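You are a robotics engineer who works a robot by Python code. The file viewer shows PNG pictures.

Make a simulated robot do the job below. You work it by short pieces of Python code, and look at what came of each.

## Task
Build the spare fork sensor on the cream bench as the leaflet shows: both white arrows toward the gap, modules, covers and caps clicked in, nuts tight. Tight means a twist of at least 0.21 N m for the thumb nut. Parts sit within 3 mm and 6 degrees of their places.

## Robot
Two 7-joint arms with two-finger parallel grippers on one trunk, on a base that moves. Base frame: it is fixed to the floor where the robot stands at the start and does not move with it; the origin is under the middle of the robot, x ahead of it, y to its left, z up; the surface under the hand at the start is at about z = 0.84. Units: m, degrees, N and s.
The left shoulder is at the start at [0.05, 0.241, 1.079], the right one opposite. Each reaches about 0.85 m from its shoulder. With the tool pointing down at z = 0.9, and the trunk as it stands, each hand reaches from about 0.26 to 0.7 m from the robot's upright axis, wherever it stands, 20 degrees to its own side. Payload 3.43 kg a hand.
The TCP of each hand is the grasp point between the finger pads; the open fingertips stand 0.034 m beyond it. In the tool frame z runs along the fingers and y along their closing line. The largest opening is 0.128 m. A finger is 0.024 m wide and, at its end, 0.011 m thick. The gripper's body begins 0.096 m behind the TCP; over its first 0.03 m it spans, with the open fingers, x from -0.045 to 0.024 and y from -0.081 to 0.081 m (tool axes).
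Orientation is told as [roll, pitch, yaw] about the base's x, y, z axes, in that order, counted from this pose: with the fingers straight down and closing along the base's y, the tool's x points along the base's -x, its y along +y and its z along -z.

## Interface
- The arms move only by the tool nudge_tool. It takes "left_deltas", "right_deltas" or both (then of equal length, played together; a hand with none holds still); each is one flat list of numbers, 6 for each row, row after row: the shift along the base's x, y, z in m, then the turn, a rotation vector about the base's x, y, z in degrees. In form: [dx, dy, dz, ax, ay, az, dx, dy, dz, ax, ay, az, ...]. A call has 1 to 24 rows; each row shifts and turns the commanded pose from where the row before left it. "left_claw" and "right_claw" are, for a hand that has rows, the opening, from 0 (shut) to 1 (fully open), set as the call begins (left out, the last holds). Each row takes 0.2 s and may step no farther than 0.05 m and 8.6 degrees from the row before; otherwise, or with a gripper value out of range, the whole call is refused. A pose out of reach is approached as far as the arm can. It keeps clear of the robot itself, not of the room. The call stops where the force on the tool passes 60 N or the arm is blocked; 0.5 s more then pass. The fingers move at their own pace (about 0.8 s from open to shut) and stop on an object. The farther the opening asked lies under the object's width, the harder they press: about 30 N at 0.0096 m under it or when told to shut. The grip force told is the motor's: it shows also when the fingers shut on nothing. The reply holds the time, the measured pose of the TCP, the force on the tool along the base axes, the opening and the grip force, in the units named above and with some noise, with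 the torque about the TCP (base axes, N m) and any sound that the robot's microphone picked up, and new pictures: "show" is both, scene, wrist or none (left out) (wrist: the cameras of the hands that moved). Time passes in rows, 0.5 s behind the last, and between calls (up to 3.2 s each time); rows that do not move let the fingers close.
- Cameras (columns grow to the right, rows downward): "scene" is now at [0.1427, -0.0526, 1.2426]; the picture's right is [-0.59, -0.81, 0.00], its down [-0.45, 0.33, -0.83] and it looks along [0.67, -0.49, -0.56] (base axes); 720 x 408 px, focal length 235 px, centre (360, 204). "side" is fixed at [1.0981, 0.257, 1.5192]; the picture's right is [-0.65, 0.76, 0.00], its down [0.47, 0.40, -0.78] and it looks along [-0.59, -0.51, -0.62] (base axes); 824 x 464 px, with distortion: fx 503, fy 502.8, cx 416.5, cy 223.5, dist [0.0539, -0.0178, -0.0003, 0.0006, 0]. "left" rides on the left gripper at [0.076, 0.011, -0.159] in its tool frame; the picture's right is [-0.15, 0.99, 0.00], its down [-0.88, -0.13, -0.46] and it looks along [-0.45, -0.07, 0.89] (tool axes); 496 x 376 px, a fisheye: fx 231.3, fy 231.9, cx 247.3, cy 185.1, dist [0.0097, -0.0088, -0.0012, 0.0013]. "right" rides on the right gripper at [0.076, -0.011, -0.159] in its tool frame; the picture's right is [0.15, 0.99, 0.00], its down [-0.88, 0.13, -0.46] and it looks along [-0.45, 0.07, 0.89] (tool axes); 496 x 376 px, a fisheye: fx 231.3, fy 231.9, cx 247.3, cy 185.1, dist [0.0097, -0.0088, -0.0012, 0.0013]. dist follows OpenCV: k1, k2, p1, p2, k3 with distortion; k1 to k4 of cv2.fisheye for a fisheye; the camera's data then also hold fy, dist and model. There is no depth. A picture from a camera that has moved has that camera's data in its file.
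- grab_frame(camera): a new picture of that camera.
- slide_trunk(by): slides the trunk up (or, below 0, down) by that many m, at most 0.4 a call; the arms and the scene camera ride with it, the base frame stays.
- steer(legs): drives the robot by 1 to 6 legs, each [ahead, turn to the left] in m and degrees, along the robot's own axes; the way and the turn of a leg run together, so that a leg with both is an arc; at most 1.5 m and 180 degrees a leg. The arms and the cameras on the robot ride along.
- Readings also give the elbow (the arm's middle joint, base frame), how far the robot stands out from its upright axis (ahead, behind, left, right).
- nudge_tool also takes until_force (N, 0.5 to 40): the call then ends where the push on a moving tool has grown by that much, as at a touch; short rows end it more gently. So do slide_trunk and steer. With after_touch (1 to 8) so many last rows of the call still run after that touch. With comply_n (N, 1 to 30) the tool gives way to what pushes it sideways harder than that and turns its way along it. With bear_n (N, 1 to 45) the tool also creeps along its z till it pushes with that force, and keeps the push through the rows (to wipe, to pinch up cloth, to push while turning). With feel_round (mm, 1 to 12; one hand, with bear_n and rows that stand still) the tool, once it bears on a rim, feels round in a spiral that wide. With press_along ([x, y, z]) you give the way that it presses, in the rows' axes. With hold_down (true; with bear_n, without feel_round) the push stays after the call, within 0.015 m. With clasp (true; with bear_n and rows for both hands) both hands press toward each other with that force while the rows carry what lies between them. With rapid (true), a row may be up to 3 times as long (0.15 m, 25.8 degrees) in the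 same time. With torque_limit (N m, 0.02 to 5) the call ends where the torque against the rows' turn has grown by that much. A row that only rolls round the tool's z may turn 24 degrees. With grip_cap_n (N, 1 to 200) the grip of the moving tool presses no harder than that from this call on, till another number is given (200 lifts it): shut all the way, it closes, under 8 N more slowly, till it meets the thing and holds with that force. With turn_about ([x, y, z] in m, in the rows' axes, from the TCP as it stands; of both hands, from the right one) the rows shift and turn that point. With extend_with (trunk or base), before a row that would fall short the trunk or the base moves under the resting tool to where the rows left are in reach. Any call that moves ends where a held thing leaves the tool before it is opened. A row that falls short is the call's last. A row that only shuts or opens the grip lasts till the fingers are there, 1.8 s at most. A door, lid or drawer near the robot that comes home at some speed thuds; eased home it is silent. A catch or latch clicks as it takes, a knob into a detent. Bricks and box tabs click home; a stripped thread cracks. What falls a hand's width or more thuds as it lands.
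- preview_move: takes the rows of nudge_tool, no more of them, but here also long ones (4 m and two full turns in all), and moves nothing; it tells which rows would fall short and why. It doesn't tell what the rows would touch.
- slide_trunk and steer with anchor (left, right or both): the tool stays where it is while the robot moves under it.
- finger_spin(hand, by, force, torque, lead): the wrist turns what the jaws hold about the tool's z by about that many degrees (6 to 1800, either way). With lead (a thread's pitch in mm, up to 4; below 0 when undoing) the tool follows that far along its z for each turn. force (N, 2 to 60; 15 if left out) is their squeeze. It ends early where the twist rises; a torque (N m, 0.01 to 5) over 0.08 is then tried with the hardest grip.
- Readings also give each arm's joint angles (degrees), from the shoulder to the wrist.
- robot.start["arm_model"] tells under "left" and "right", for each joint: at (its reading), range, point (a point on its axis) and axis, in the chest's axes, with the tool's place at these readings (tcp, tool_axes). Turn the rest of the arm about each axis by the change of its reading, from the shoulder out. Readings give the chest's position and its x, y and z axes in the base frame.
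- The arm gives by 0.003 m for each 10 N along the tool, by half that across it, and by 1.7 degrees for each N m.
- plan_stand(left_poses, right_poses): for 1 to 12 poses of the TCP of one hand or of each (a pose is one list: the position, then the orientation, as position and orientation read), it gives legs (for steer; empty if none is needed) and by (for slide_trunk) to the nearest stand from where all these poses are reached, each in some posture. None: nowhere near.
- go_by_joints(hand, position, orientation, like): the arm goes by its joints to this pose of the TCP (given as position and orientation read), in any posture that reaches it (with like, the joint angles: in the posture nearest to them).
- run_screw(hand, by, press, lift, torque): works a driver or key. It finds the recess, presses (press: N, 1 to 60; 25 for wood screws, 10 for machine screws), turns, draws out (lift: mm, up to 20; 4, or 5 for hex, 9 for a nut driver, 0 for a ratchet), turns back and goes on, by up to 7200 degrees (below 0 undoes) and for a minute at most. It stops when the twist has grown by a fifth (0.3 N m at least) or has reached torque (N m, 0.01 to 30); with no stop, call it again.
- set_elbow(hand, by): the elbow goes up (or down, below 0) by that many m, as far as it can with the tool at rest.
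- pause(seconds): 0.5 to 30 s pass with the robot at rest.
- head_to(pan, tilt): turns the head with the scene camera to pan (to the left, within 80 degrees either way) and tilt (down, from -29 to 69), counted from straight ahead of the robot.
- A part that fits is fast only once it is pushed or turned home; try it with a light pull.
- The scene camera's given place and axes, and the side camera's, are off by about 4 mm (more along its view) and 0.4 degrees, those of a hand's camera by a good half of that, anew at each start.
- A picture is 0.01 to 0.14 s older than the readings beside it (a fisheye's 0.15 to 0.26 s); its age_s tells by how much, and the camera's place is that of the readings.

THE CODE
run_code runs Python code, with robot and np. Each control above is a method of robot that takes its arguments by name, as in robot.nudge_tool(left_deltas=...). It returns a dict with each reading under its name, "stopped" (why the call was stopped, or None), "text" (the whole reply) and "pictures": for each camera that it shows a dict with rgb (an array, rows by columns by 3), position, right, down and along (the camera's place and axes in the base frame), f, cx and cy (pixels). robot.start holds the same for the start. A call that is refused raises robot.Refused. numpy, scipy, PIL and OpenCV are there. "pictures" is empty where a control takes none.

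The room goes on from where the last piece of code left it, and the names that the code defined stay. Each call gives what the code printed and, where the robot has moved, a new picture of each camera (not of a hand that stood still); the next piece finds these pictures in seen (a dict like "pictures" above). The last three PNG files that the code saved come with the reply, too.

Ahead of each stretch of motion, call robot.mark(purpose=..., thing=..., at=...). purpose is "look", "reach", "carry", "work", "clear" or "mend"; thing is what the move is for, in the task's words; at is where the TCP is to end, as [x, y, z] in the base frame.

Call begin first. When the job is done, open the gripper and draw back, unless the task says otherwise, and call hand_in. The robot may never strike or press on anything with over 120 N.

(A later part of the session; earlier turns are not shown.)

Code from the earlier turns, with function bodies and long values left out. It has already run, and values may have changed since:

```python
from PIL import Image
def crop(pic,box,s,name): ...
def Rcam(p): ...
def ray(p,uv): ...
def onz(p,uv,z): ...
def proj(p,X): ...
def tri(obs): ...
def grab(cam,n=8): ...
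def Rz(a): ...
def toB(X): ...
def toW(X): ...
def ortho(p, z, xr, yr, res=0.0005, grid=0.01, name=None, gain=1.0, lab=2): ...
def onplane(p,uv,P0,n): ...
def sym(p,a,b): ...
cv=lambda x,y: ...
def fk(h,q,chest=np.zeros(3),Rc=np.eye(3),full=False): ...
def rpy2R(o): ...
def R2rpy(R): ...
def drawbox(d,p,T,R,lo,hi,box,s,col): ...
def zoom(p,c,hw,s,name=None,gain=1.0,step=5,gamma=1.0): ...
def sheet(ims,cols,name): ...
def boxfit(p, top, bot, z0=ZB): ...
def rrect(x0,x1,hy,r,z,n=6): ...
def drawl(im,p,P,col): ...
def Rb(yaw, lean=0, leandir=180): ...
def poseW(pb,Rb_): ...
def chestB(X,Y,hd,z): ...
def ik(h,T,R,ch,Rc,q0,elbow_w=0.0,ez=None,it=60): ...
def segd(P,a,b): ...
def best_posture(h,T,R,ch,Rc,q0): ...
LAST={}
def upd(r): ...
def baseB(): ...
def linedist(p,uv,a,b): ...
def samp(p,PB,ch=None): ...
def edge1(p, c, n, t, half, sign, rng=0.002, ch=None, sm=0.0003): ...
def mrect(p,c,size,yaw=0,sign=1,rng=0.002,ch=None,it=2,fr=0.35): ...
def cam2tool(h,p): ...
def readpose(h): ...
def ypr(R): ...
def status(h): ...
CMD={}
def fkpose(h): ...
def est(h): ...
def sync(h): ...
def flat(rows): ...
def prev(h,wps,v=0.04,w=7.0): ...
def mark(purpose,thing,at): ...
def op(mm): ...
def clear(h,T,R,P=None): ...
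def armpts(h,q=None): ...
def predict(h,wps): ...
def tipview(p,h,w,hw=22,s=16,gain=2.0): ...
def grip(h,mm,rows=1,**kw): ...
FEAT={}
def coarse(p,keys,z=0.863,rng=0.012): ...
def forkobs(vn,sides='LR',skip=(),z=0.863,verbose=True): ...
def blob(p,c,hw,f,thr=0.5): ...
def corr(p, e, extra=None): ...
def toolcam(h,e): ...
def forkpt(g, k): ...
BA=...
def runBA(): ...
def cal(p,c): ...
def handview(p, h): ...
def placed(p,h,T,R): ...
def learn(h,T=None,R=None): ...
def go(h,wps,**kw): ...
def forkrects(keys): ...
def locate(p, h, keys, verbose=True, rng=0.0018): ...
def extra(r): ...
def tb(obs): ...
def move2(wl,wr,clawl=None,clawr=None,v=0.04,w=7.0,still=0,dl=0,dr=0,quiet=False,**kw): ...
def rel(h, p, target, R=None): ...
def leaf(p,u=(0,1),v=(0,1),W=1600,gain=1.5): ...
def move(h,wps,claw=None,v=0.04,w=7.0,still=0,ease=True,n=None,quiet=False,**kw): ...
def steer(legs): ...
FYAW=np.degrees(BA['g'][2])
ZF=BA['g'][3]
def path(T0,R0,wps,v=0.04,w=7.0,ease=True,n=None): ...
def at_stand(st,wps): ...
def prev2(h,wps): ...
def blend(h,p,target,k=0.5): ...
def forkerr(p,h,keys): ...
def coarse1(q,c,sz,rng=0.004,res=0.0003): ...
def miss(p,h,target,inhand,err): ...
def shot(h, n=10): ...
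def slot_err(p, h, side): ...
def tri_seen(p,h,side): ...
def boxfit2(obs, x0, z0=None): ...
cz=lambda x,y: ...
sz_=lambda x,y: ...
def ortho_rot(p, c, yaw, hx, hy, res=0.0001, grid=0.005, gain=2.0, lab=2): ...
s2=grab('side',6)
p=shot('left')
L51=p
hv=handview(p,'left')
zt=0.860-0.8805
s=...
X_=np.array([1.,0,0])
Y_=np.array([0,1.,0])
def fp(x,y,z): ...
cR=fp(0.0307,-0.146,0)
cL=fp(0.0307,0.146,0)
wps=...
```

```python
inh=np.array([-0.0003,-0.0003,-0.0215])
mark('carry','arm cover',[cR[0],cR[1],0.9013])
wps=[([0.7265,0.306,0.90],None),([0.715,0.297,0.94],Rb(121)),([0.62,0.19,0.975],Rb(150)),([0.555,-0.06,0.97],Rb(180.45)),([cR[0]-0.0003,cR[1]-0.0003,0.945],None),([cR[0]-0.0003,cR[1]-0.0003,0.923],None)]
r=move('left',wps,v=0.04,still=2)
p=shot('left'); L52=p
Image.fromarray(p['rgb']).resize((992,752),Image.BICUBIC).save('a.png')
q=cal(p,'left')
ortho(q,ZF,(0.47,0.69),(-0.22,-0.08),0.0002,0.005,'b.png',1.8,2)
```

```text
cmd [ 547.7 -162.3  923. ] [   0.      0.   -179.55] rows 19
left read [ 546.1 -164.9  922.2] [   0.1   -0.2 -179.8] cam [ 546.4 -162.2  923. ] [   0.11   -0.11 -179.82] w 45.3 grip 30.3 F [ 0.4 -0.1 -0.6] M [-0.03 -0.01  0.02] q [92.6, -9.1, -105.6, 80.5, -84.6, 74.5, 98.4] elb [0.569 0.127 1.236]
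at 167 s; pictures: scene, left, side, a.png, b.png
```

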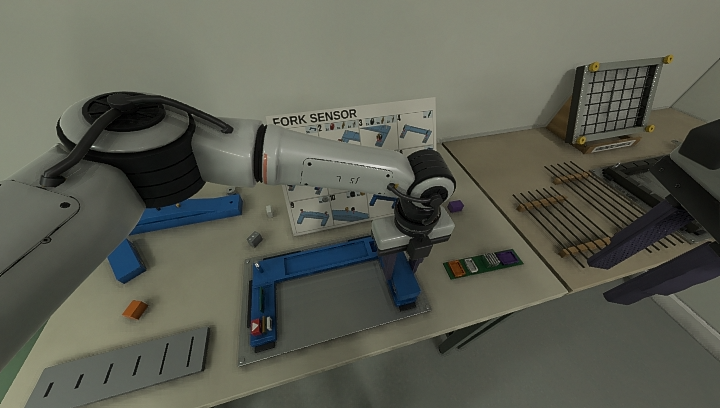

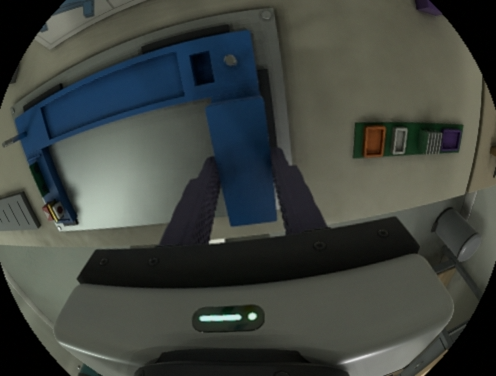

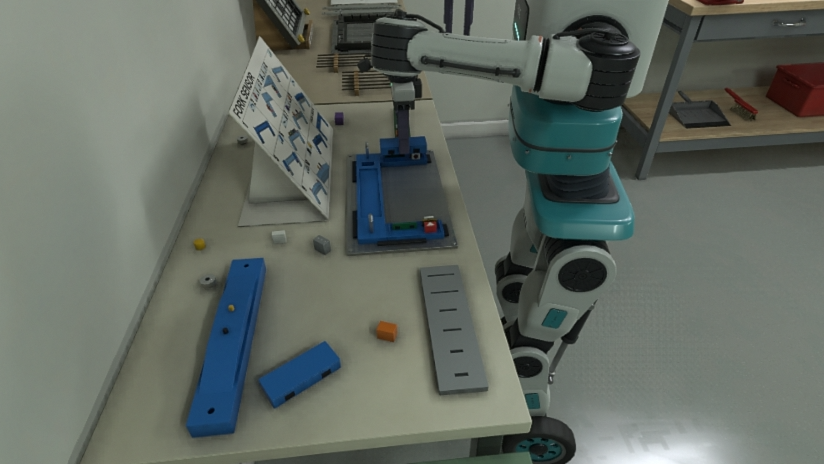

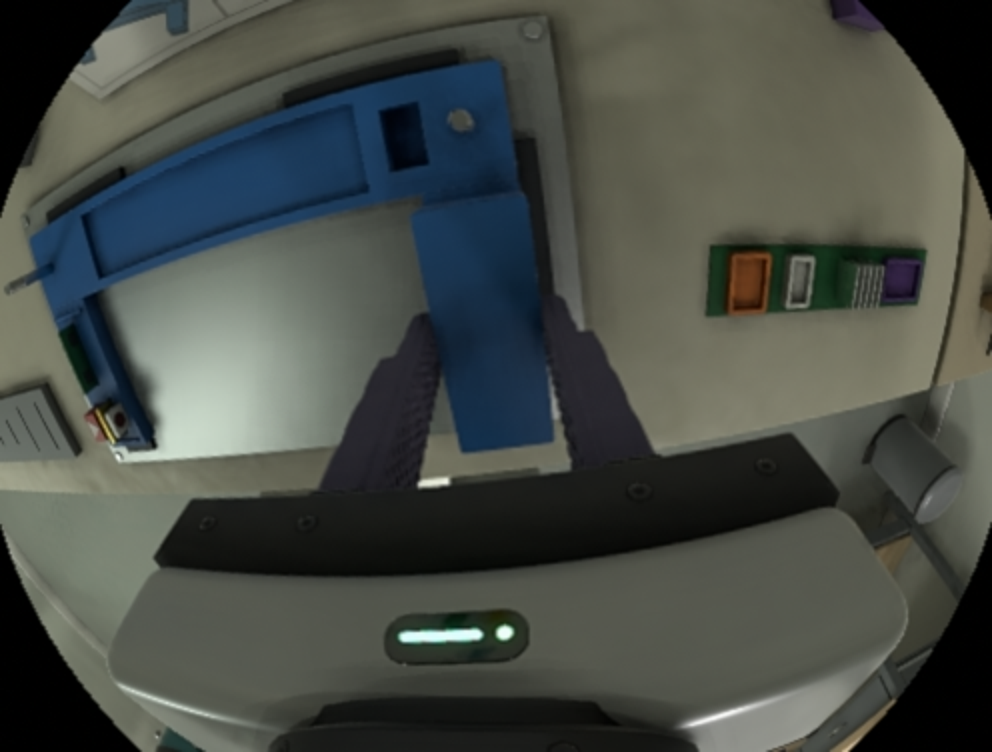

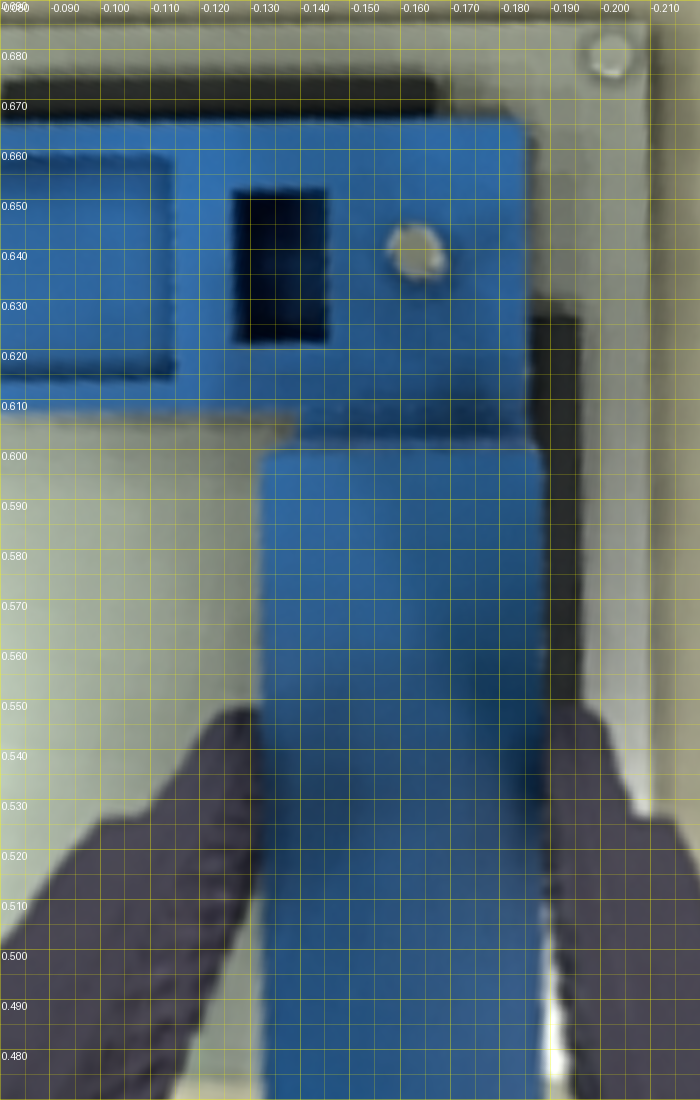

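```python
def bridge_err(p,h='left'):
    q=cal(p,h); ex=Rz(np.radians(FYAW))@[1.,0,0]; ey=Rz(np.radians(FYAW))@[0,1.,0]
    e=forkerr(p,h,['gy'])
    out={}
    for y in(-0.13,-0.09,-0.03,0.03):
        a=edge1(q,fp(0.0908,y,ZF)+e,-ex,ey,0.006,1,0.002,[1,0,-.5]); out[y]=(round((-a[0]+e[0])*1e3,2),round(a[1],1))
    print('front edge',out); out={}
    for y in(-0.16,-0.13,-0.09):
        a=edge1(q,fp(0.1488,y,ZF)+e,ex,ey,0.005,-1,0.002,[-.5,0,1]); out[y]=(round((a[0]+e[0])*1e3,2),round(a[1],1))
    print('back edge',out); out={}
    for x in(0.103,0.14):
        a=edge1(q,fp(x,-0.169,ZF)+e,-ey,ex,0.004,-1,0.002,[-.5,0,1]); out[x]=(round((-a[0]+e[1])*1e3,2),round(a[1],1))
    print('outer edge',out)
    return e
e=bridge_err(L52)
d=miss(L52,'left',[cR[0],cR[1],ZF+0.021],inh,e)
print(ypr(cam2tool('left',L52)[1]))
hv=handview(L52,'left'); print(mrect(hv,[0,0,-0.0215],[0.116,0.046],0,1,0.002,ch=[1,0,-0.3],it=3,fr=0.3))
sheet([zoom(L52,(235,95),(45,25),10,gain=2.2),zoom(grab('side'),(404,150),(45,25),10,gain=1.5)],1,'a.png')
```

```text
gy seen-model [-0.18 -0.7   0.  ] [30.6 18.8] 19.9
front edge {-0.13: (np.float64(1.26), np.float64(1.1)), -0.09: (np.float64(-0.03), np.float64(14.4)), -0.03: (np.float64(0.04), np.float64(20.5)), 0.03: (np.float64(0.0), np.float64(20.1))}
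back edge {-0.16: (np.float64(-0.18), np.float64(19.9)), -0.13: (np.float64(0.03), np.float64(26.1)), -0.09: (np.float64(0.02), np.float64(27.3))}
outer edge {0.103: (np.float64(-1.26), np.float64(21.0)), 0.14: (np.float64(-0.97), np.float64(20.2))}
to go [  1.34   0.55 -19.83]
[   0.11   -0.15 -179.81]
(array([-0.0003, -0.0003, -0.0215]), array([0.1158, 0.0458]), np.float64(3.2014006282867524))
at 167 s; pictures: a.png
```

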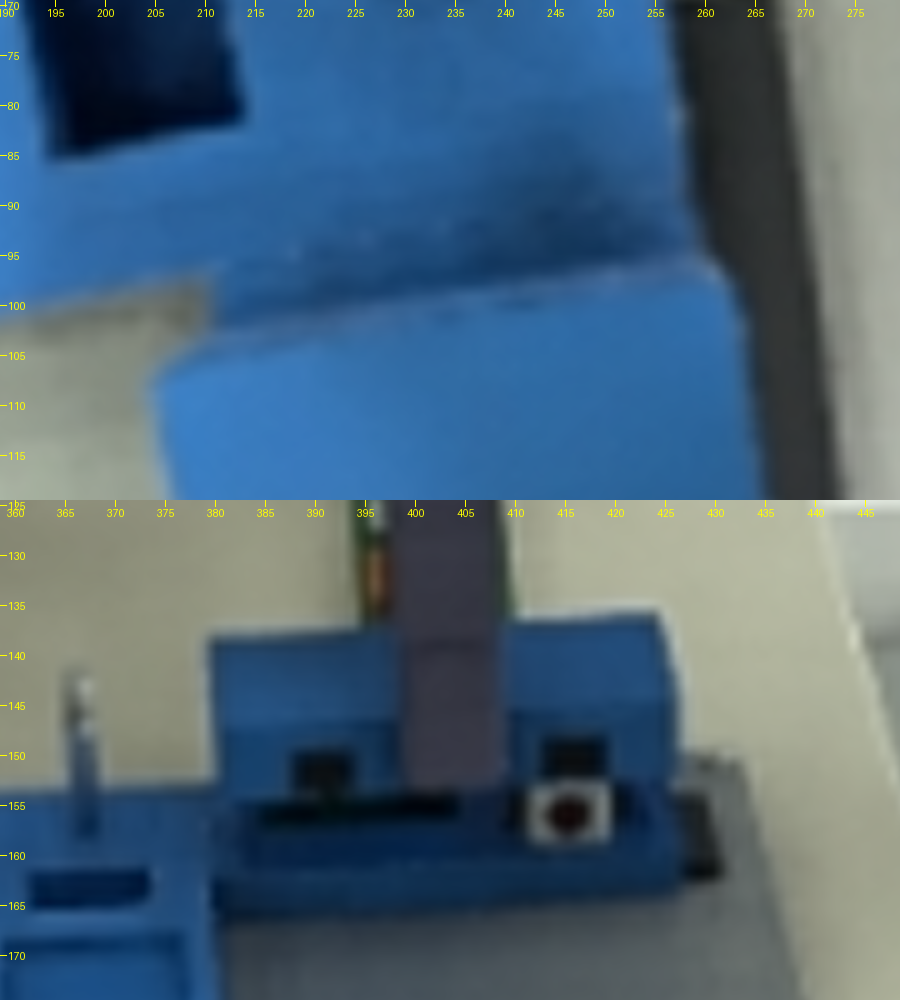

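```python
T=CMD['left'][0].copy()
r=move('left',[(T+[0.0009,0.0003,-0.004],Rb(180.6)),(np.r_[T[:2]+[0.0009,0.0003],0.9085],None)],v=0.005,still=3,until_force=4)
print(r['stopped'])
p=shot('left'); L53=p
e=bridge_err(p)
d=miss(p,'left',[cR[0],cR[1],ZF+0.021],inh,e); print(ypr(cam2tool('left',p)[1]))
sheet([zoom(p,(235,95),(45,25),10,gain=2.2),zoom(grab('side'),(404,150),(45,25),10,gain=1.5)],1,'a.png')
```

```text
cmd [ 548.6 -162.   908.5] [   0.     0.  -179.4] rows 7
left read [ 547.2 -162.3  907.6] [   0.2   -0.1 -179.5] cam [ 548.1 -162.9  908.7] [   0.11   -0.19 -179.35] w 45.3 grip 30.6 F [-0.6  0.3  0.2] M [-0.01 -0.01  0.  ] q [91.2, -9.2, -106.8, 79.9, -85.6, 73.3, 98.7] elb [0.566 0.129 1.228]
None
gy seen-model [-0.43 -0.62  0.  ] [30.7 19. ] 20.6
front edge {-0.13: (np.float64(-2.77), np.float64(2.0)), -0.09: (np.float64(-0.39), np.float64(16.4)), -0.03: (np.float64(-0.26), np.float64(21.8)), 0.03: (np.float64(-0.11), np.float64(20.9))}
back edge {-0.16: (np.float64(-0.54), np.float64(23.1)), -0.13: (np.float64(-0.2), np.float64(27.4)), -0.09: (np.float64(-0.22), np.float64(27.5))}
outer edge {0.103: (np.float64(-1.19), np.float64(20.1)), 0.14: (np.float64(-0.97), np.float64(22.6))}
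to go [-0.27 -0.27 -5.38]
[   0.16   -0.14 -179.42]
at 168 s; pictures: scene, left, side, a.png
```

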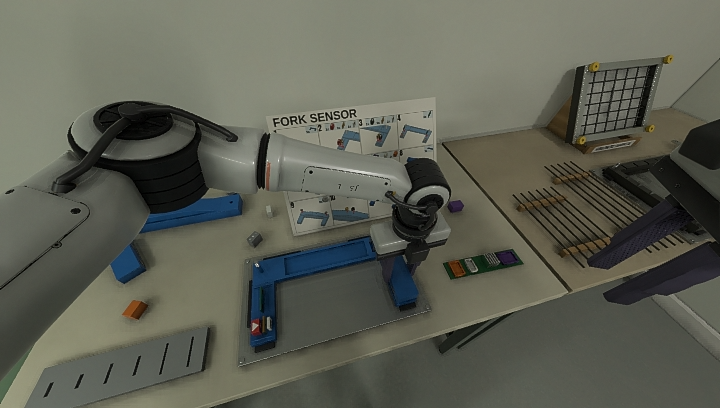

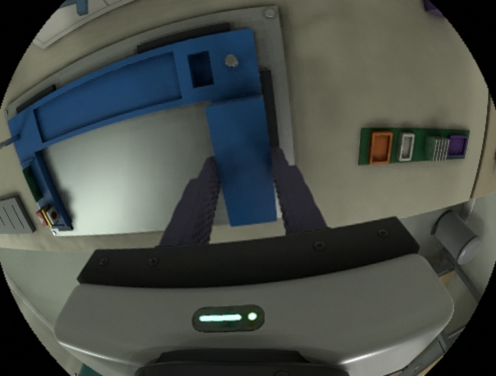

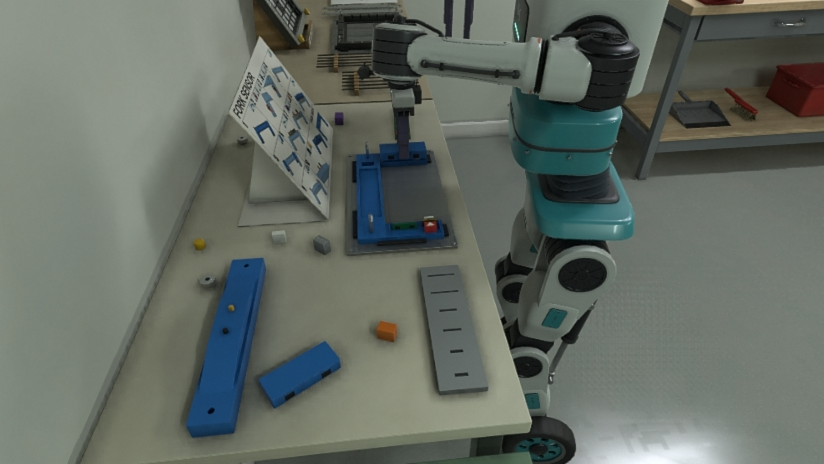

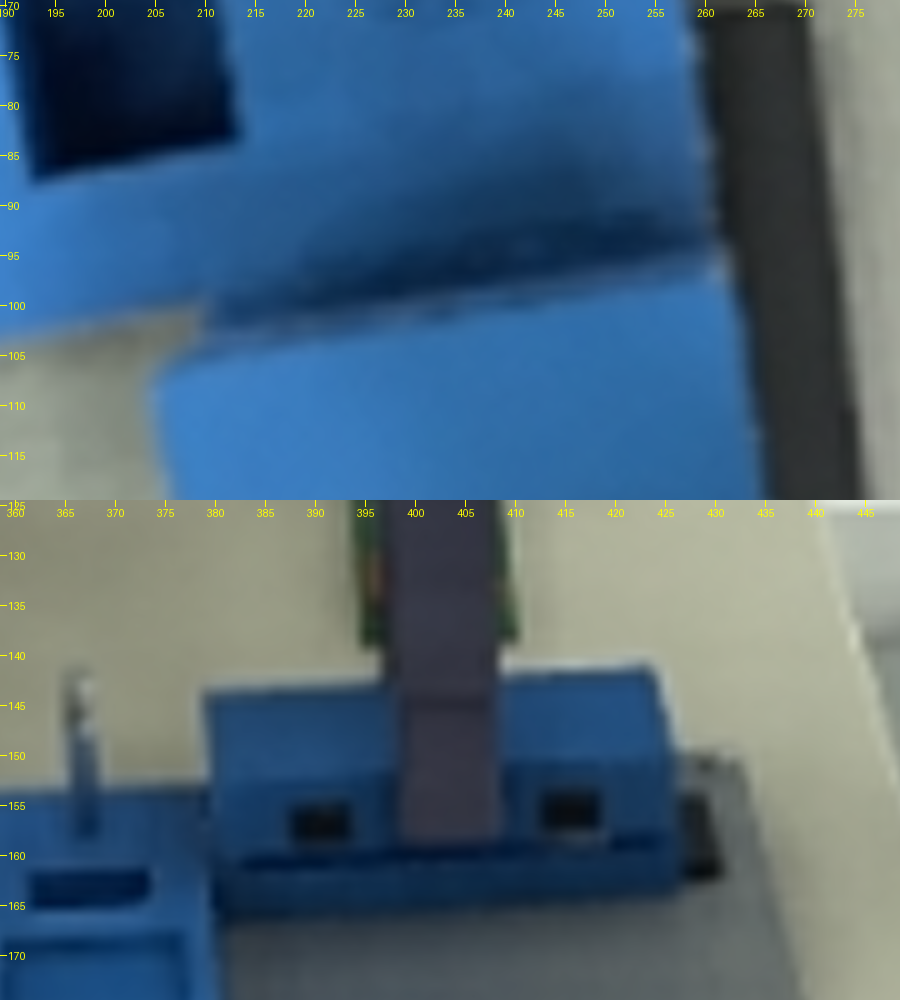

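```python
T=CMD['left'][0].copy()
r=move('left',[(T+[-0.0001,-0.0004,-0.001],Rb(180.5)),(T+[-0.0001,-0.0004,-0.010],None)],v=0.002,ease=False,until_force=6)
print(r['stopped'])
p=shot('left'); L54=p
e=bridge_err(p)
d=miss(p,'left',[cR[0],cR[1],ZF+0.021],inh,e); print(ypr(cam2tool('left',p)[1]))
sheet([zoom(p,(235,95),(45,25),10,gain=2.2),zoom(grab('side'),(404,150),(45,25),10,gain=1.5)],1,'a.png')
```

```text
['heard: snap', "stopped in row 6 (left hand): the force on the tool changed by as much as was asked; the commanded pose now lies on the row's line, as far along as the tool got"]
cmd [ 547.3 -162.5  903.5] [   0.11   -0.02 -179.45] rows 6
left read [ 547.4 -162.8  903.5] [   0.1    0.  -179.5] cam [ 547.2 -162.3  903.4] [   0.12   -0.05 -179.4 ] w 45.3 grip 29.9 F [-1.1  0.2  0.5] M [ 0.03 -0.09  0.  ] q [90.7, -9.4, -107.3, 79.7, -86.0, 72.9, 98.8] elb [0.568 0.124 1.222]
stopped in row 6 (left hand): the force on the tool changed by as much as was asked; the commanded pose now lies on the row's line, as far along as the tool got
gy seen-model [-0.34 -0.29  0.  ] [30.8 18.9] 22.0
front edge {-0.13: (np.float64(-2.6), np.float64(3.0)), -0.09: (np.float64(-0.32), np.float64(16.7)), -0.03: (np.float64(-0.1), np.float64(23.6)), 0.03: (np.float64(-0.04), np.float64(21.7))}
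back edge {-0.16: (np.float64(-0.4), np.float64(24.5)), -0.13: (np.float64(-0.22), np.float64(27.6)), -0.09: (np.float64(-0.2), np.float64(27.7))}
outer edge {0.103: (np.float64(-0.85), np.float64(22.3)), 0.14: (np.float64(-0.65), np.float64(23.0))}
to go [ 0.11 -0.03 -0.69]
[   0.11   -0.02 -179.45]
at 170 s; pictures: scene, left, side, a.png
```

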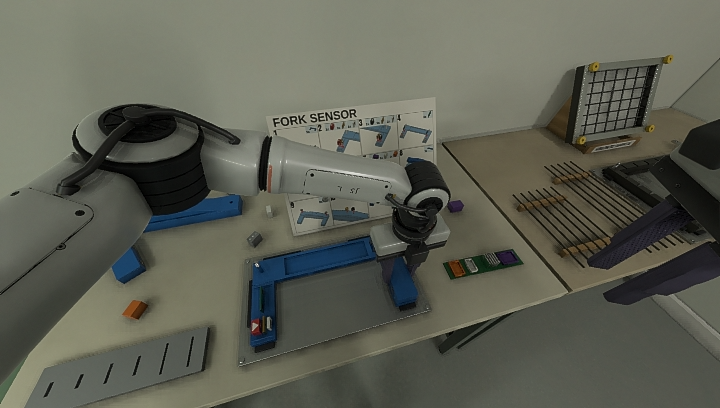

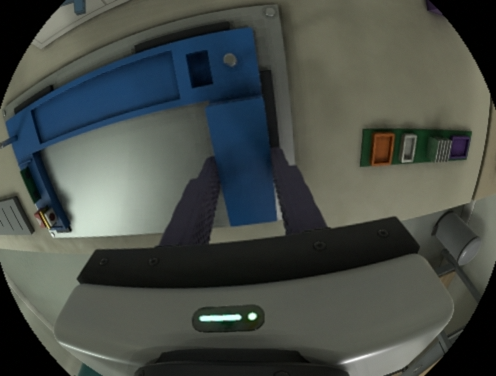

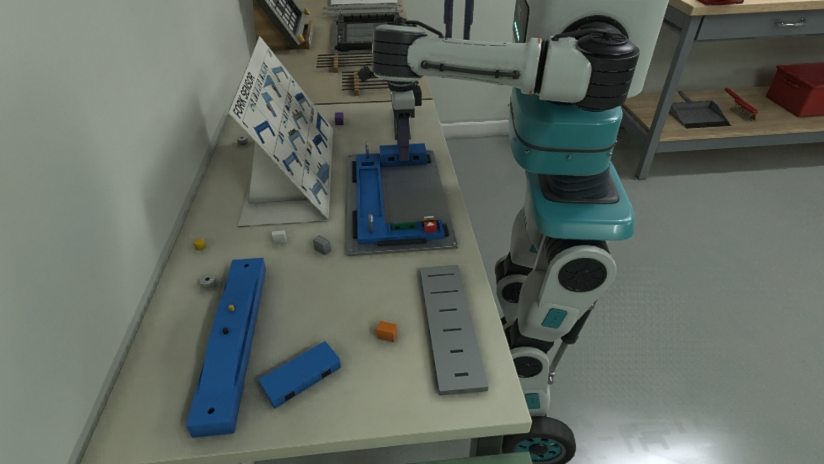

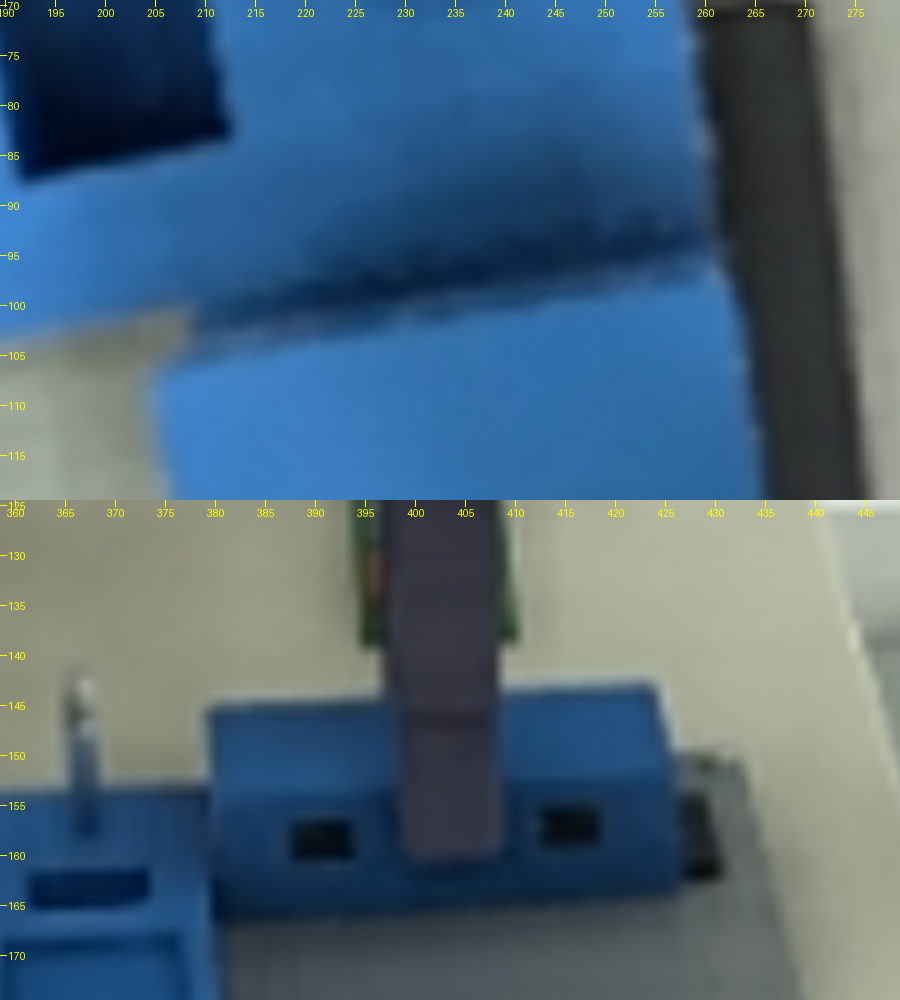

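```python
T=CMD['left'][0].copy()
mark('work','arm cover',T)
r=move('left',[(T+[0,0,-0.0055],None)],v=0.003,ease=False,still=2)
r=move('left',[(T+[0,0,0.0014],None)],v=0.003,ease=False,still=3)
p=shot('left'); L55=p
e=bridge_err(p)
sheet([zoom(p,(235,95),(45,25),10,gain=2.2),zoom(grab('side'),(404,150),(45,25),10,gain=1.5)],1,'a.png')
```

```text
cmd [ 547.3 -162.5  898. ] [   0.11   -0.02 -179.45] rows 4
left read [ 547.4 -162.8  903.5] [   0.2    0.  -179.5] cam [ 547.3 -162.2  903.4] [   0.14   -0.04 -179.4 ] w 45.3 grip 30.3 F [-0.9 -0.8  9. ] M [ 0.15 -0.04  0.  ] q [90.7, -9.4, -107.3, 79.6, -86.1, 72.9, 98.7] elb [0.568 0.124 1.222]
cmd [ 547.3 -162.5  904.9] [   0.11   -0.02 -179.45] rows 6
left read [ 547.4 -162.4  903.8] [   0.3    0.  -179.5] cam [ 547.7 -162.4  904.2] [   0.31   -0.05 -179.28] w 45.3 grip 29.9 F [-0.3  0.4 -3. ] M [-0.04 -0.04  0.  ] q [90.8, -9.2, -107.1, 79.9, -86.0, 72.9, 98.8] elb [0.568 0.125 1.224]
gy seen-model [-0.09 -0.13  0.  ] [30.9 18.9] 20.8
front edge {-0.13: (np.float64(-2.36), np.float64(2.7)), -0.09: (np.float64(-0.02), np.float64(17.7)), -0.03: (np.float64(0.01), np.float64(22.2)), 0.03: (np.float64(0.07), np.float64(21.0))}
back edge {-0.16: (np.float64(-0.01), np.float64(23.2)), -0.13: (np.float64(0.12), np.float64(27.0)), -0.09: (np.float64(0.09), np.float64(26.9))}
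outer edge {0.103: (np.float64(-0.93), np.float64(21.5)), 0.14: (np.float64(-0.61), np.float64(23.0))}
at 172 s; pictures: scene, side, a.png
```

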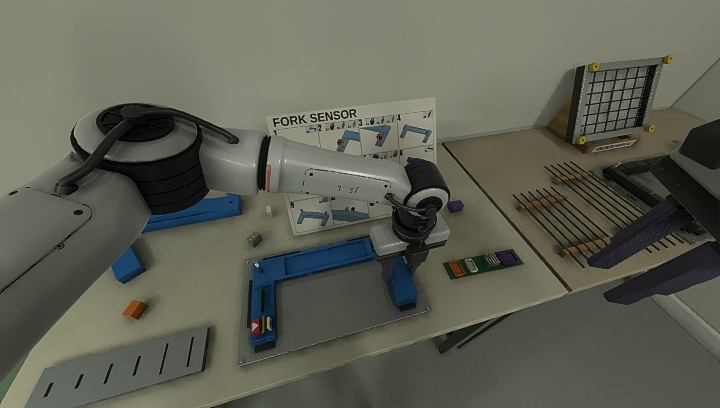

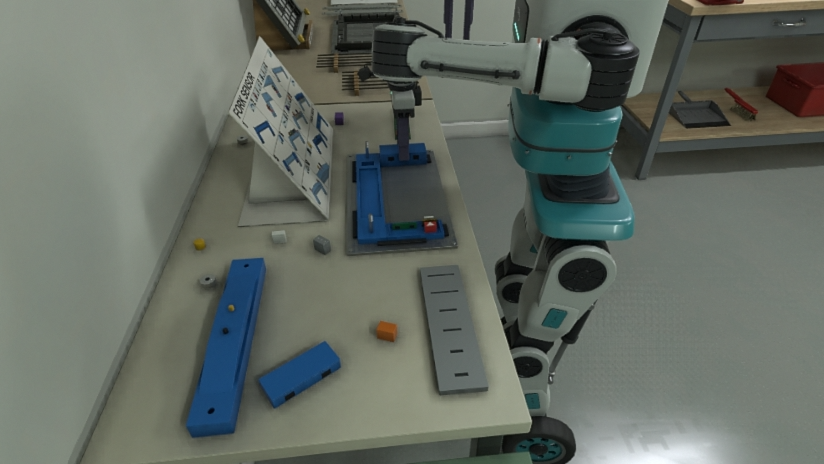

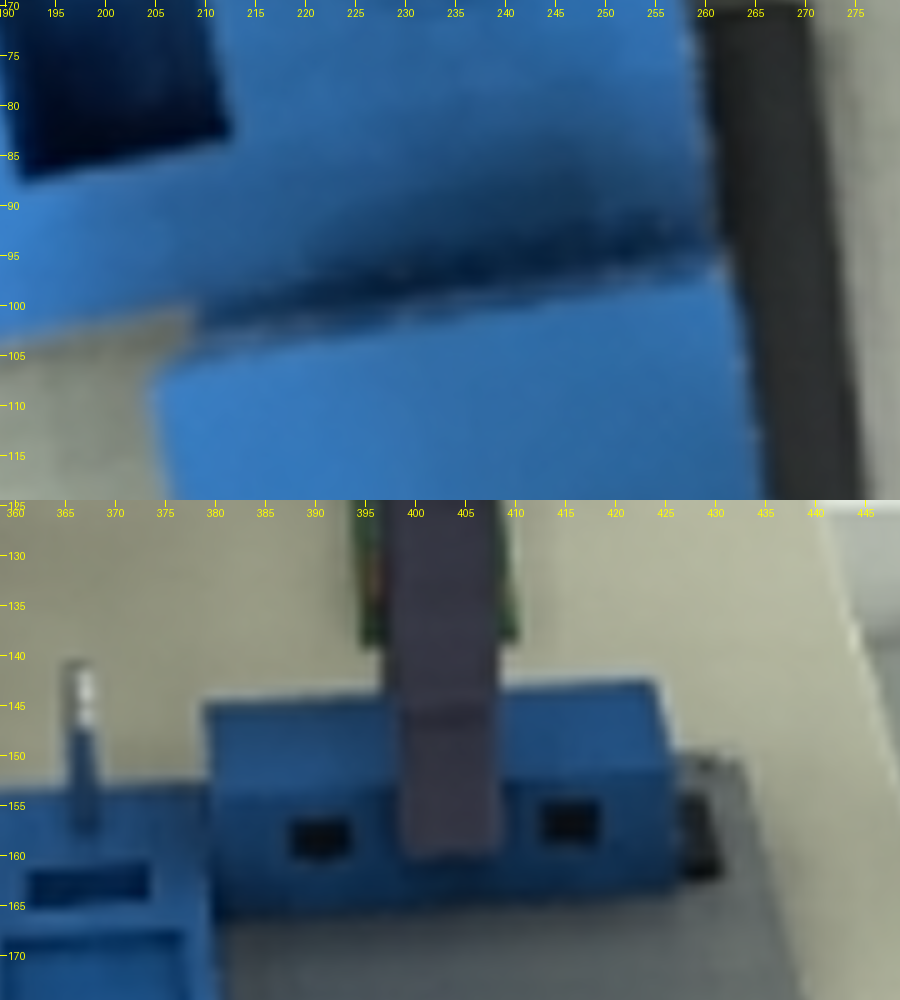

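```python
S1=grab('side',8); C9=grab('scene',8)
q=cal(S1,'side')
c,s,qq=mrect(q,[0.7536,0.4555,0.860],[0.116,0.046],33,1,0.004,ch=[1,0,-0.5],it=3,fr=0.3); print(c,s,qq)
im=ortho_rot(q,[0.7536,0.4555,0.860],33,0.075,0.045,0.0002,0.005,1.6); im.save('a.png')
wps=[([T[0],T[1],0.94],None),([0.60,0.13,0.965],Rb(190)),([0.74,0.43,0.95],Rb(213)),([0.7536,0.4555,0.925],None)]
prev('left',wps)
predict('left',[(a,b if b is not None else Rb(y)) for (a,b),y in zip(wps,(180,190,213,213))])
```

```text
[0.7545 0.4554 0.86  ] [0.116  0.0467] 1.791028767601745
every row is in reach
[ 0.547 -0.163  0.94 ] [  94.   -9. -104.   81.  -83.   76.   98.] 0.0 [0.57  0.129 1.246] {'body': (233, 467), 'motor': (254, 491), 'cam': 205, 'wrist': 286, 'forearm': 324}
[0.6   0.13  0.965] [ 104.   46. -111.  120.  -87.   76.   92.] 0.0 [0.538 0.415 1.274] {'body': (191, 403), 'motor': (224, 435), 'cam': 183, 'wrist': 263, 'forearm': 300}
[0.74 0.43 0.95] [ 101.   69. -113.   79.  -84.   78.   51.] 0.0 [0.454 0.503 1.245] {'body': (311, 241), 'motor': (348, 287), 'cam': 392, 'wrist': 390, 'forearm': 404}
[0.754 0.456 0.925] [  97.   67. -114.   71.  -81.   75.   45.] 0.0 [0.465 0.496 1.237] {'body': (331, 228), 'motor': (366, 274), 'cam': 414, 'wrist': 408, 'forearm': 419}
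at 172 s; pictures: scene, side, a.png
```

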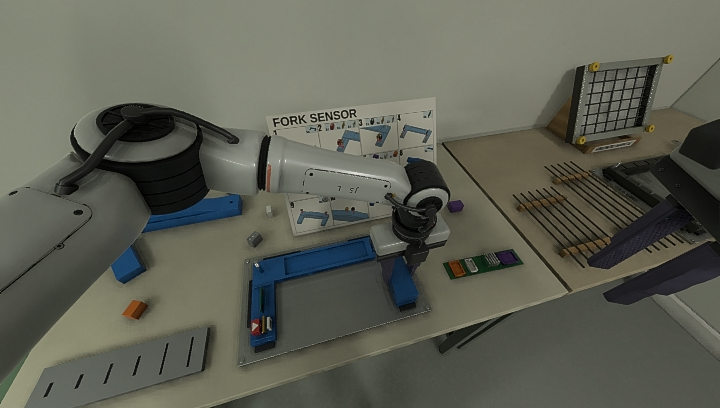

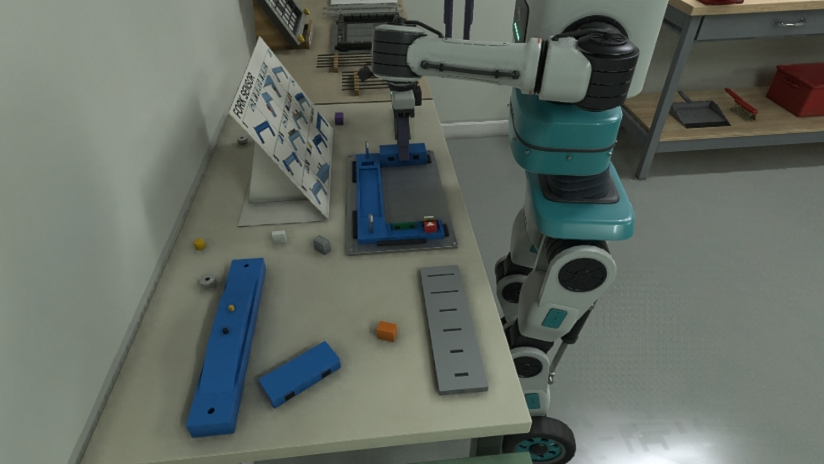

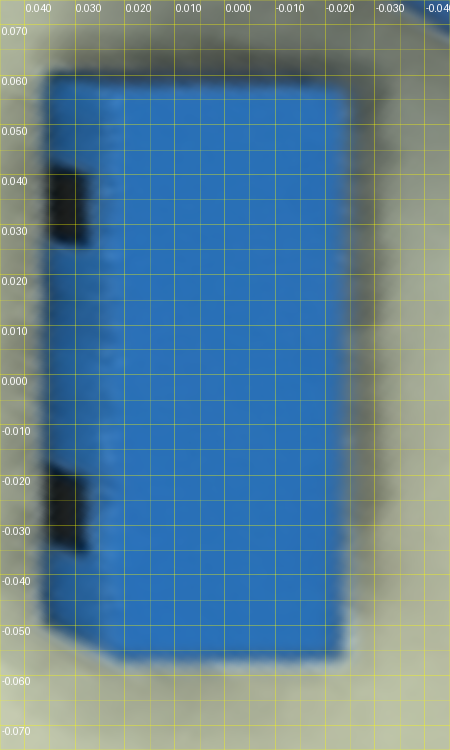

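```python
mark('clear','arm cover',[T[0],T[1],0.94])
r=move('left',[(T+[0,0,-0.0003],None)],v=0.003,ease=False,quiet=True)
r=grip('left',62)
mark('reach','arm cover',[0.7545,0.4552,0.8805])
wps=[([T[0],T[1],0.935],None),([0.56,-0.11,0.955],None),([0.60,0.13,0.965],Rb(190)),([0.735,0.425,0.95],Rb(212.8)),([0.7545,0.4552,0.925],None),([0.7545,0.4552,0.908],None)]
r=move('left',wps,v=0.045)
p=shot('left'); L56=p
q=cal(p,'left'); c,s,qq=mrect(q,[0.7545,0.4552,0.860],[0.116,0.046],32.8,1,0.004,ch=[1,0,-0.3],it=3,fr=0.3); print(c,s,qq,cam2tool('left',p)[0])
im=ortho_rot(q,[0.7545,0.4552,0.860],32.8,0.075,0.045,0.0002,0.005,1.6); im.save('a.png')
```

```text
left read [ 547.2 -163.4  902.8] [   0.1    0.  -179.6] cam [ 547.5 -163.4  904.6] [   0.09   -0.08 -179.49] w 62.4 grip 0.0 F [-0.4 -0.1  0.2] M [ 0.05 -0.02  0.  ] q [90.7, -9.4, -107.2, 79.6, -86.1, 72.9, 98.6] elb [0.569 0.124 1.226]
cmd [754.5 455.2 908. ] [   0.     0.  -147.2] rows 17
left read [756.3 457.4 907.1] [   0.     0.2 -147.5] cam [756.7 456.8 907.2] [  -0.01    0.06 -147.3 ] w 62.4 grip 0.1 F [-0.  -0.4 -0.5] M [0.01 0.05 0.  ] q [97.2, 65.5, -117.3, 69.2, -79.5, 71.8, 43.6] elb [0.468 0.495 1.233]
[0.7551 0.4544 0.86  ] [0.1149 0.0471] 8.010656829873659 [0.7565 0.4571 0.9072]
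at 177 s; pictures: scene, left, side, a.png
```

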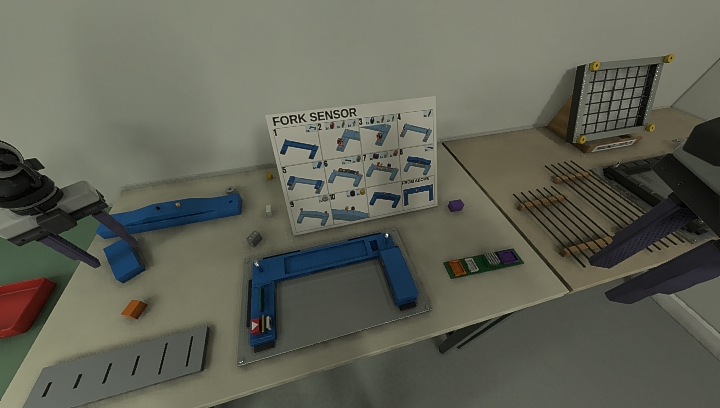

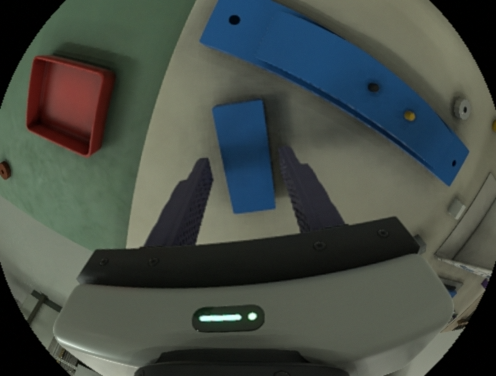

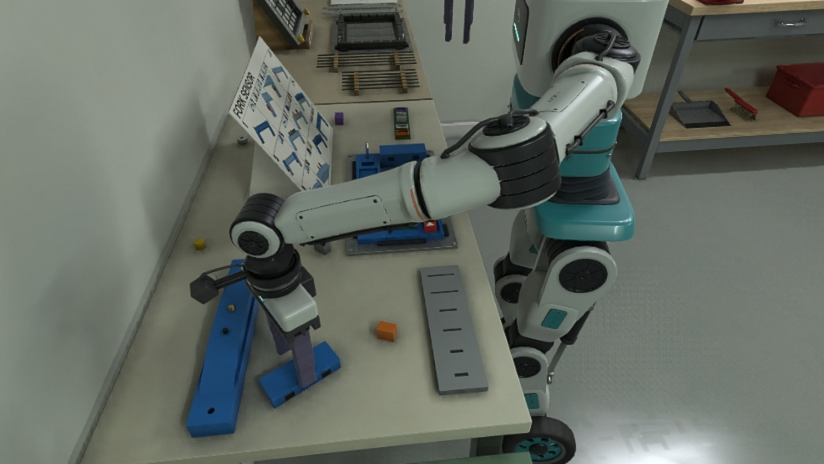

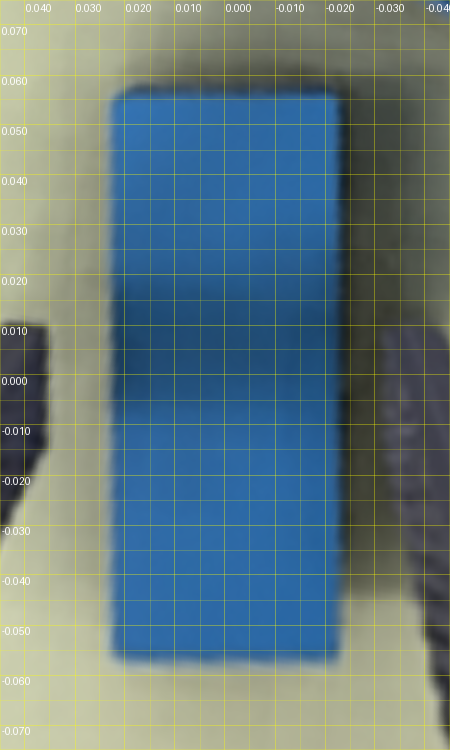

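```python
r=move('left',[([0.7535,0.4538,0.8805],None)],v=0.02,quiet=True)
r=grip('left',30)
p=shot('left'); L57=p; hv=handview(p,'left')
c,s,qq=mrect(hv,[0,0,-0.0215],[0.116,0.046],0,1,0.004,ch=[1,0,-0.3],it=3,fr=0.3); print(c,s,qq); inh=c
for x in(-0.048,0.03,0.048):
    a=edge1(hv,np.array([x,0.023,-0.0215]),Y_,X_,0.006,1,0.002,[1,0,-.3])[0]; b=edge1(hv,np.array([x,-0.023,-0.0215]),-Y_,X_,0.006,1,0.002,[1,0,-.3])[0]
    print(x,round((a-b)/2*1e3,2),round((0.046+a+b)*1e3,2))
if 0.043<LAST['left_width']<0.047 and np.abs(c[:2]).max()<0.004:
    tg=cL[:2]+c[:2]
    mark('carry','arm cover',[tg[0],tg[1],0.9033])
    wps=[([0.7535,0.4538,0.90],None),([0.74,0.435,0.935],Rb(211)),([0.57,0.20,0.96],Rb(182)),([tg[0],tg[1],0.945],Rb(180.5)),([tg[0],tg[1],0.924],None)]
    r=move('left',wps,v=0.04,still=2)
    p=shot('left'); L58=p
    Image.fromarray(p['rgb']).resize((992,752),Image.BICUBIC).save('a.png')
    ortho(cal(p,'left'),ZF,(0.56,0.69),(-0.02,0.19),0.0002,0.005,'b.png',1.8,2)
```

```text
left read [754.7 453.8 878.7] [  -0.1    0.2 -147.5] cam [754.7 454.5 879.3] [  -0.14    0.14 -147.4 ] w 45.2 grip 30.3 F [-0.2 -0.4  0.2] M [-0.02 -0.04 -0.01] q [93.4, 64.4, -117.4, 68.2, -79.2, 68.0, 43.6] elb [0.476 0.487 1.223]
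[ 0.0022 -0.0004 -0.0215] [0.1182 0.0464] 7.336777415366886
-0.048 0.51 47.88
0.03 0.33 47.87
0.048 -0.4 46.42
cmd [548.  129.6 924. ] [   0.     0.  -179.5] rows 15
left read [547.6 131.4 923.2] [   0.1    0.1 -179.7] cam [548.2 130.1 923.4] [   0.23    0.09 -179.61] w 45.2 grip 30.0 F [-0.3 -0.1 -0.1] M [-0.   -0.01 -0.04] q [98.0, 46.9, -113.7, 129.5, -97.4, 72.7, 92.8] elb [0.541 0.418 1.25 ]
at 182 s; pictures: scene, left, side, a.png, b.png
```

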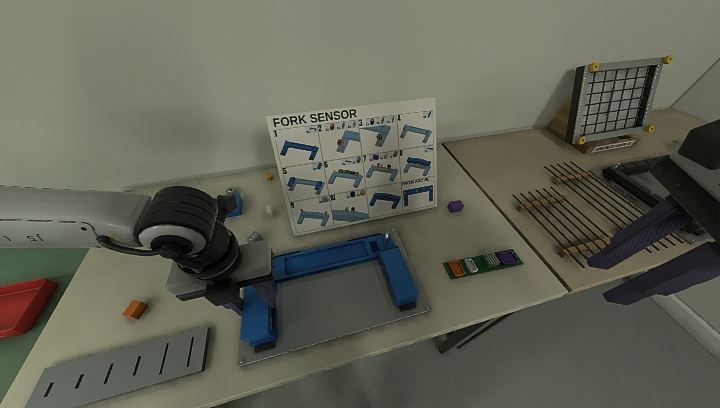

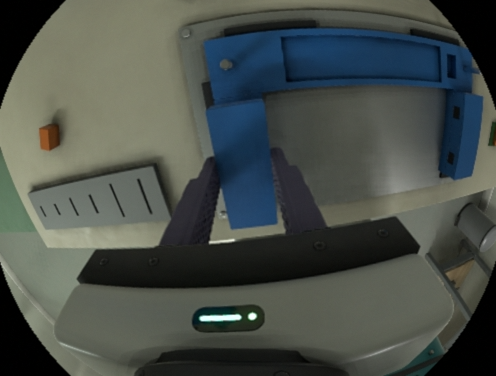

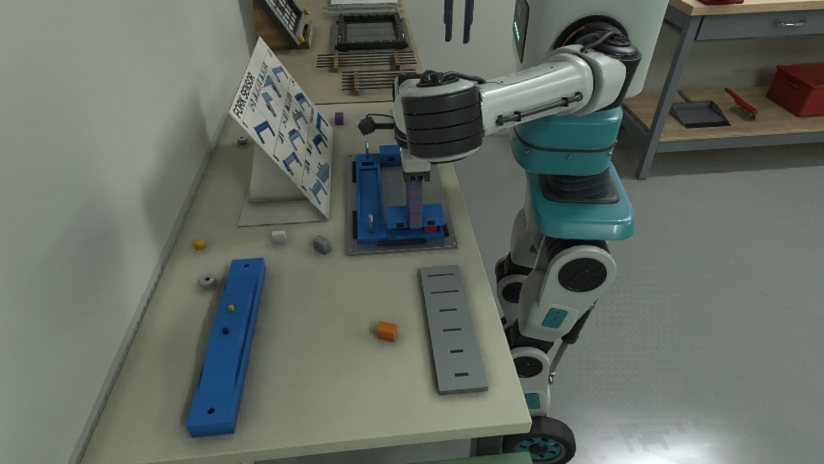

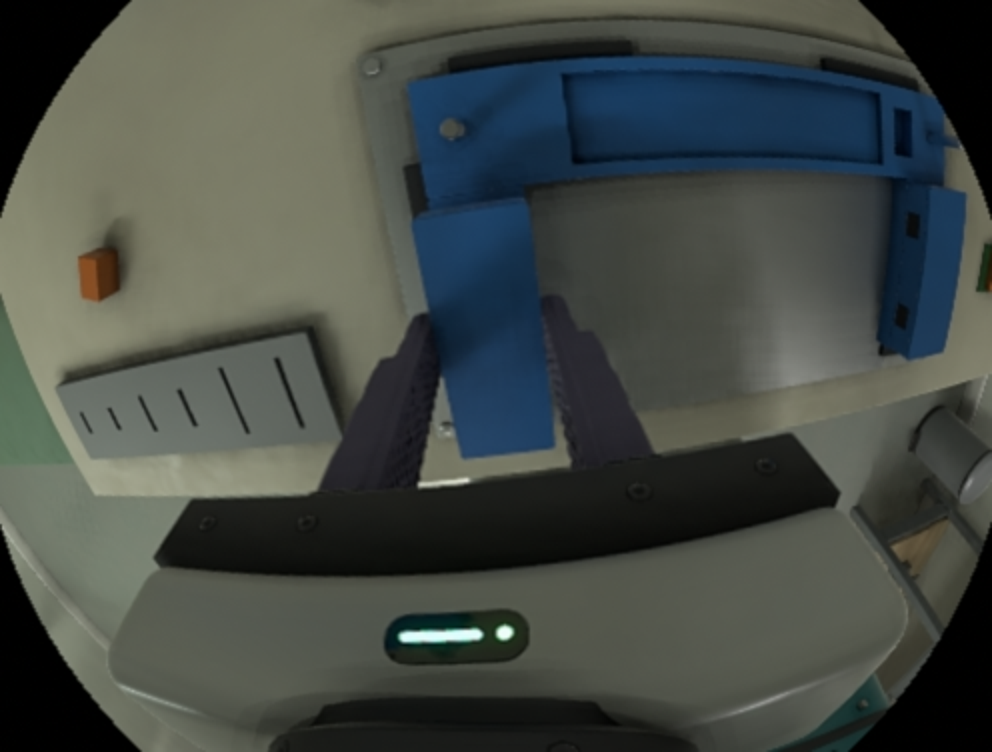

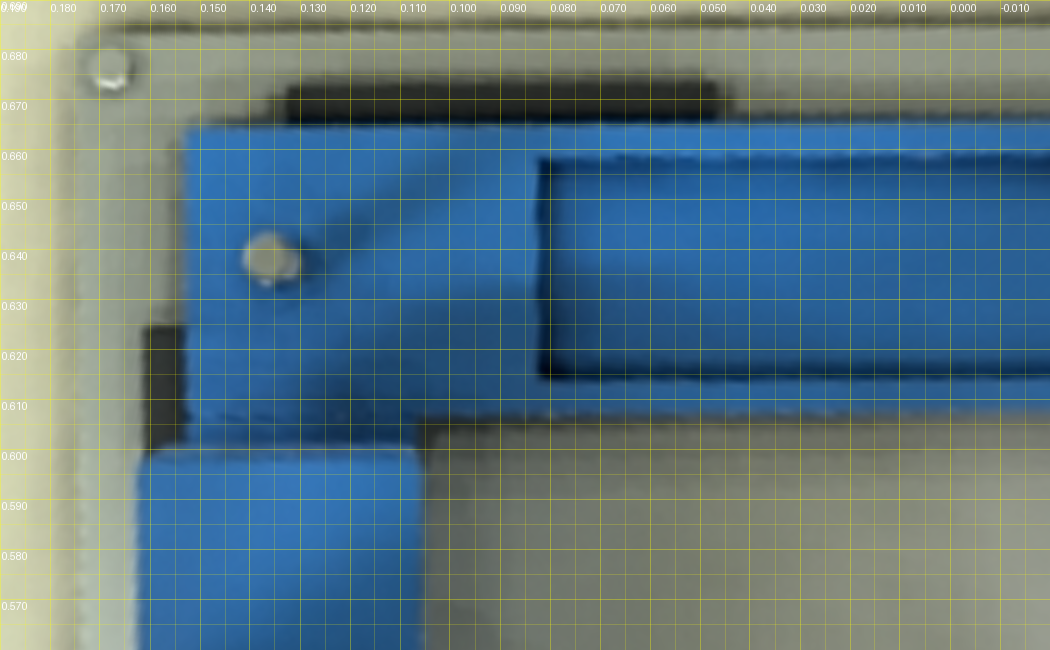

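```python
def left_err(p,h='left'):
    q=cal(p,h); ex=Rz(np.radians(FYAW))@[1.,0,0]; ey=Rz(np.radians(FYAW))@[0,1.,0]
    bk=[edge1(q,fp(0.1488,y,ZF),ex,ey,0.005,-1,0.003,[-.5,0,1])[0] for y in(0.14,0.11,0.08)]
    fr=[-edge1(q,fp(0.0908,y,ZF),-ex,ey,0.005,-1,0.003,[-.7,0,1])[0] for y in(0.11,0.08,0.05)]
    ou=[edge1(q,fp(x,0.169,ZF),ey,ex,0.004,-1,0.003,[-.5,0,1])[0] for x in(0.1,0.12,0.14)]
    tr=[edge1(q,fp(x,0.098,ZF),ey,ex,0.004,1,0.003,[0,.3,.7])[0] for x in(0.108,0.132)]
    for n,v in(('back',bk),('front',fr),('outer',ou),('tray',tr)): print(n,(np.array(v)*1e3).round(2))
    return np.array([(np.mean(bk)+np.mean(fr))/2,np.mean(ou),0])
e=left_err(L58)
hv=handview(L58,'left')
for zt in(-0.0205,-0.0195,-0.0185):
    far=edge1(hv,np.array([0.060,0,zt]),X_,Y_,0.012,1,0.003,[1,0,-.3])[0]+0.060
    hv0=handview(L57,'left'); near=-edge1(hv0,np.array([-0.056,0,zt]),-X_,Y_,0.012,1,0.003,[1,0,-.3])[0]-0.056
    far0=edge1(hv0,np.array([0.060,0,zt]),X_,Y_,0.012,1,0.003,[1,0,-.3])[0]+0.060
    print(zt,far,far0,near,far0-near,(far0+near)/2)
sheet([zoom(x,(238,102),(40,14),12,gain=2.2) for x in(L51,L57,L58)]+[zoom(x,(250,222),(40,14),12,gain=2.2) for x in(L51,L57,L58)],1,'a.png')
```

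```text
back [0.84 0.91 0.93]
front [0.72 0.81 0.75]
outer [-0.69 -0.66 -0.89]
tray [-0.35 -0.02]
-0.0205 0.06054815865467851 0.0605134329158812 -0.05695967917115123 0.11747311208703243 0.001776876872364986
-0.0195 0.05978693943201728 0.059752091874162624 -0.057072279383404236 0.11682437125756687 0.0013399062453791945
-0.0185 0.059025946261411194 0.05899015824188729 -0.05718442068202637 0.11617457892391367 0.0009028687799304581
at 182 s; pictures: none, as the robot has not moved
```

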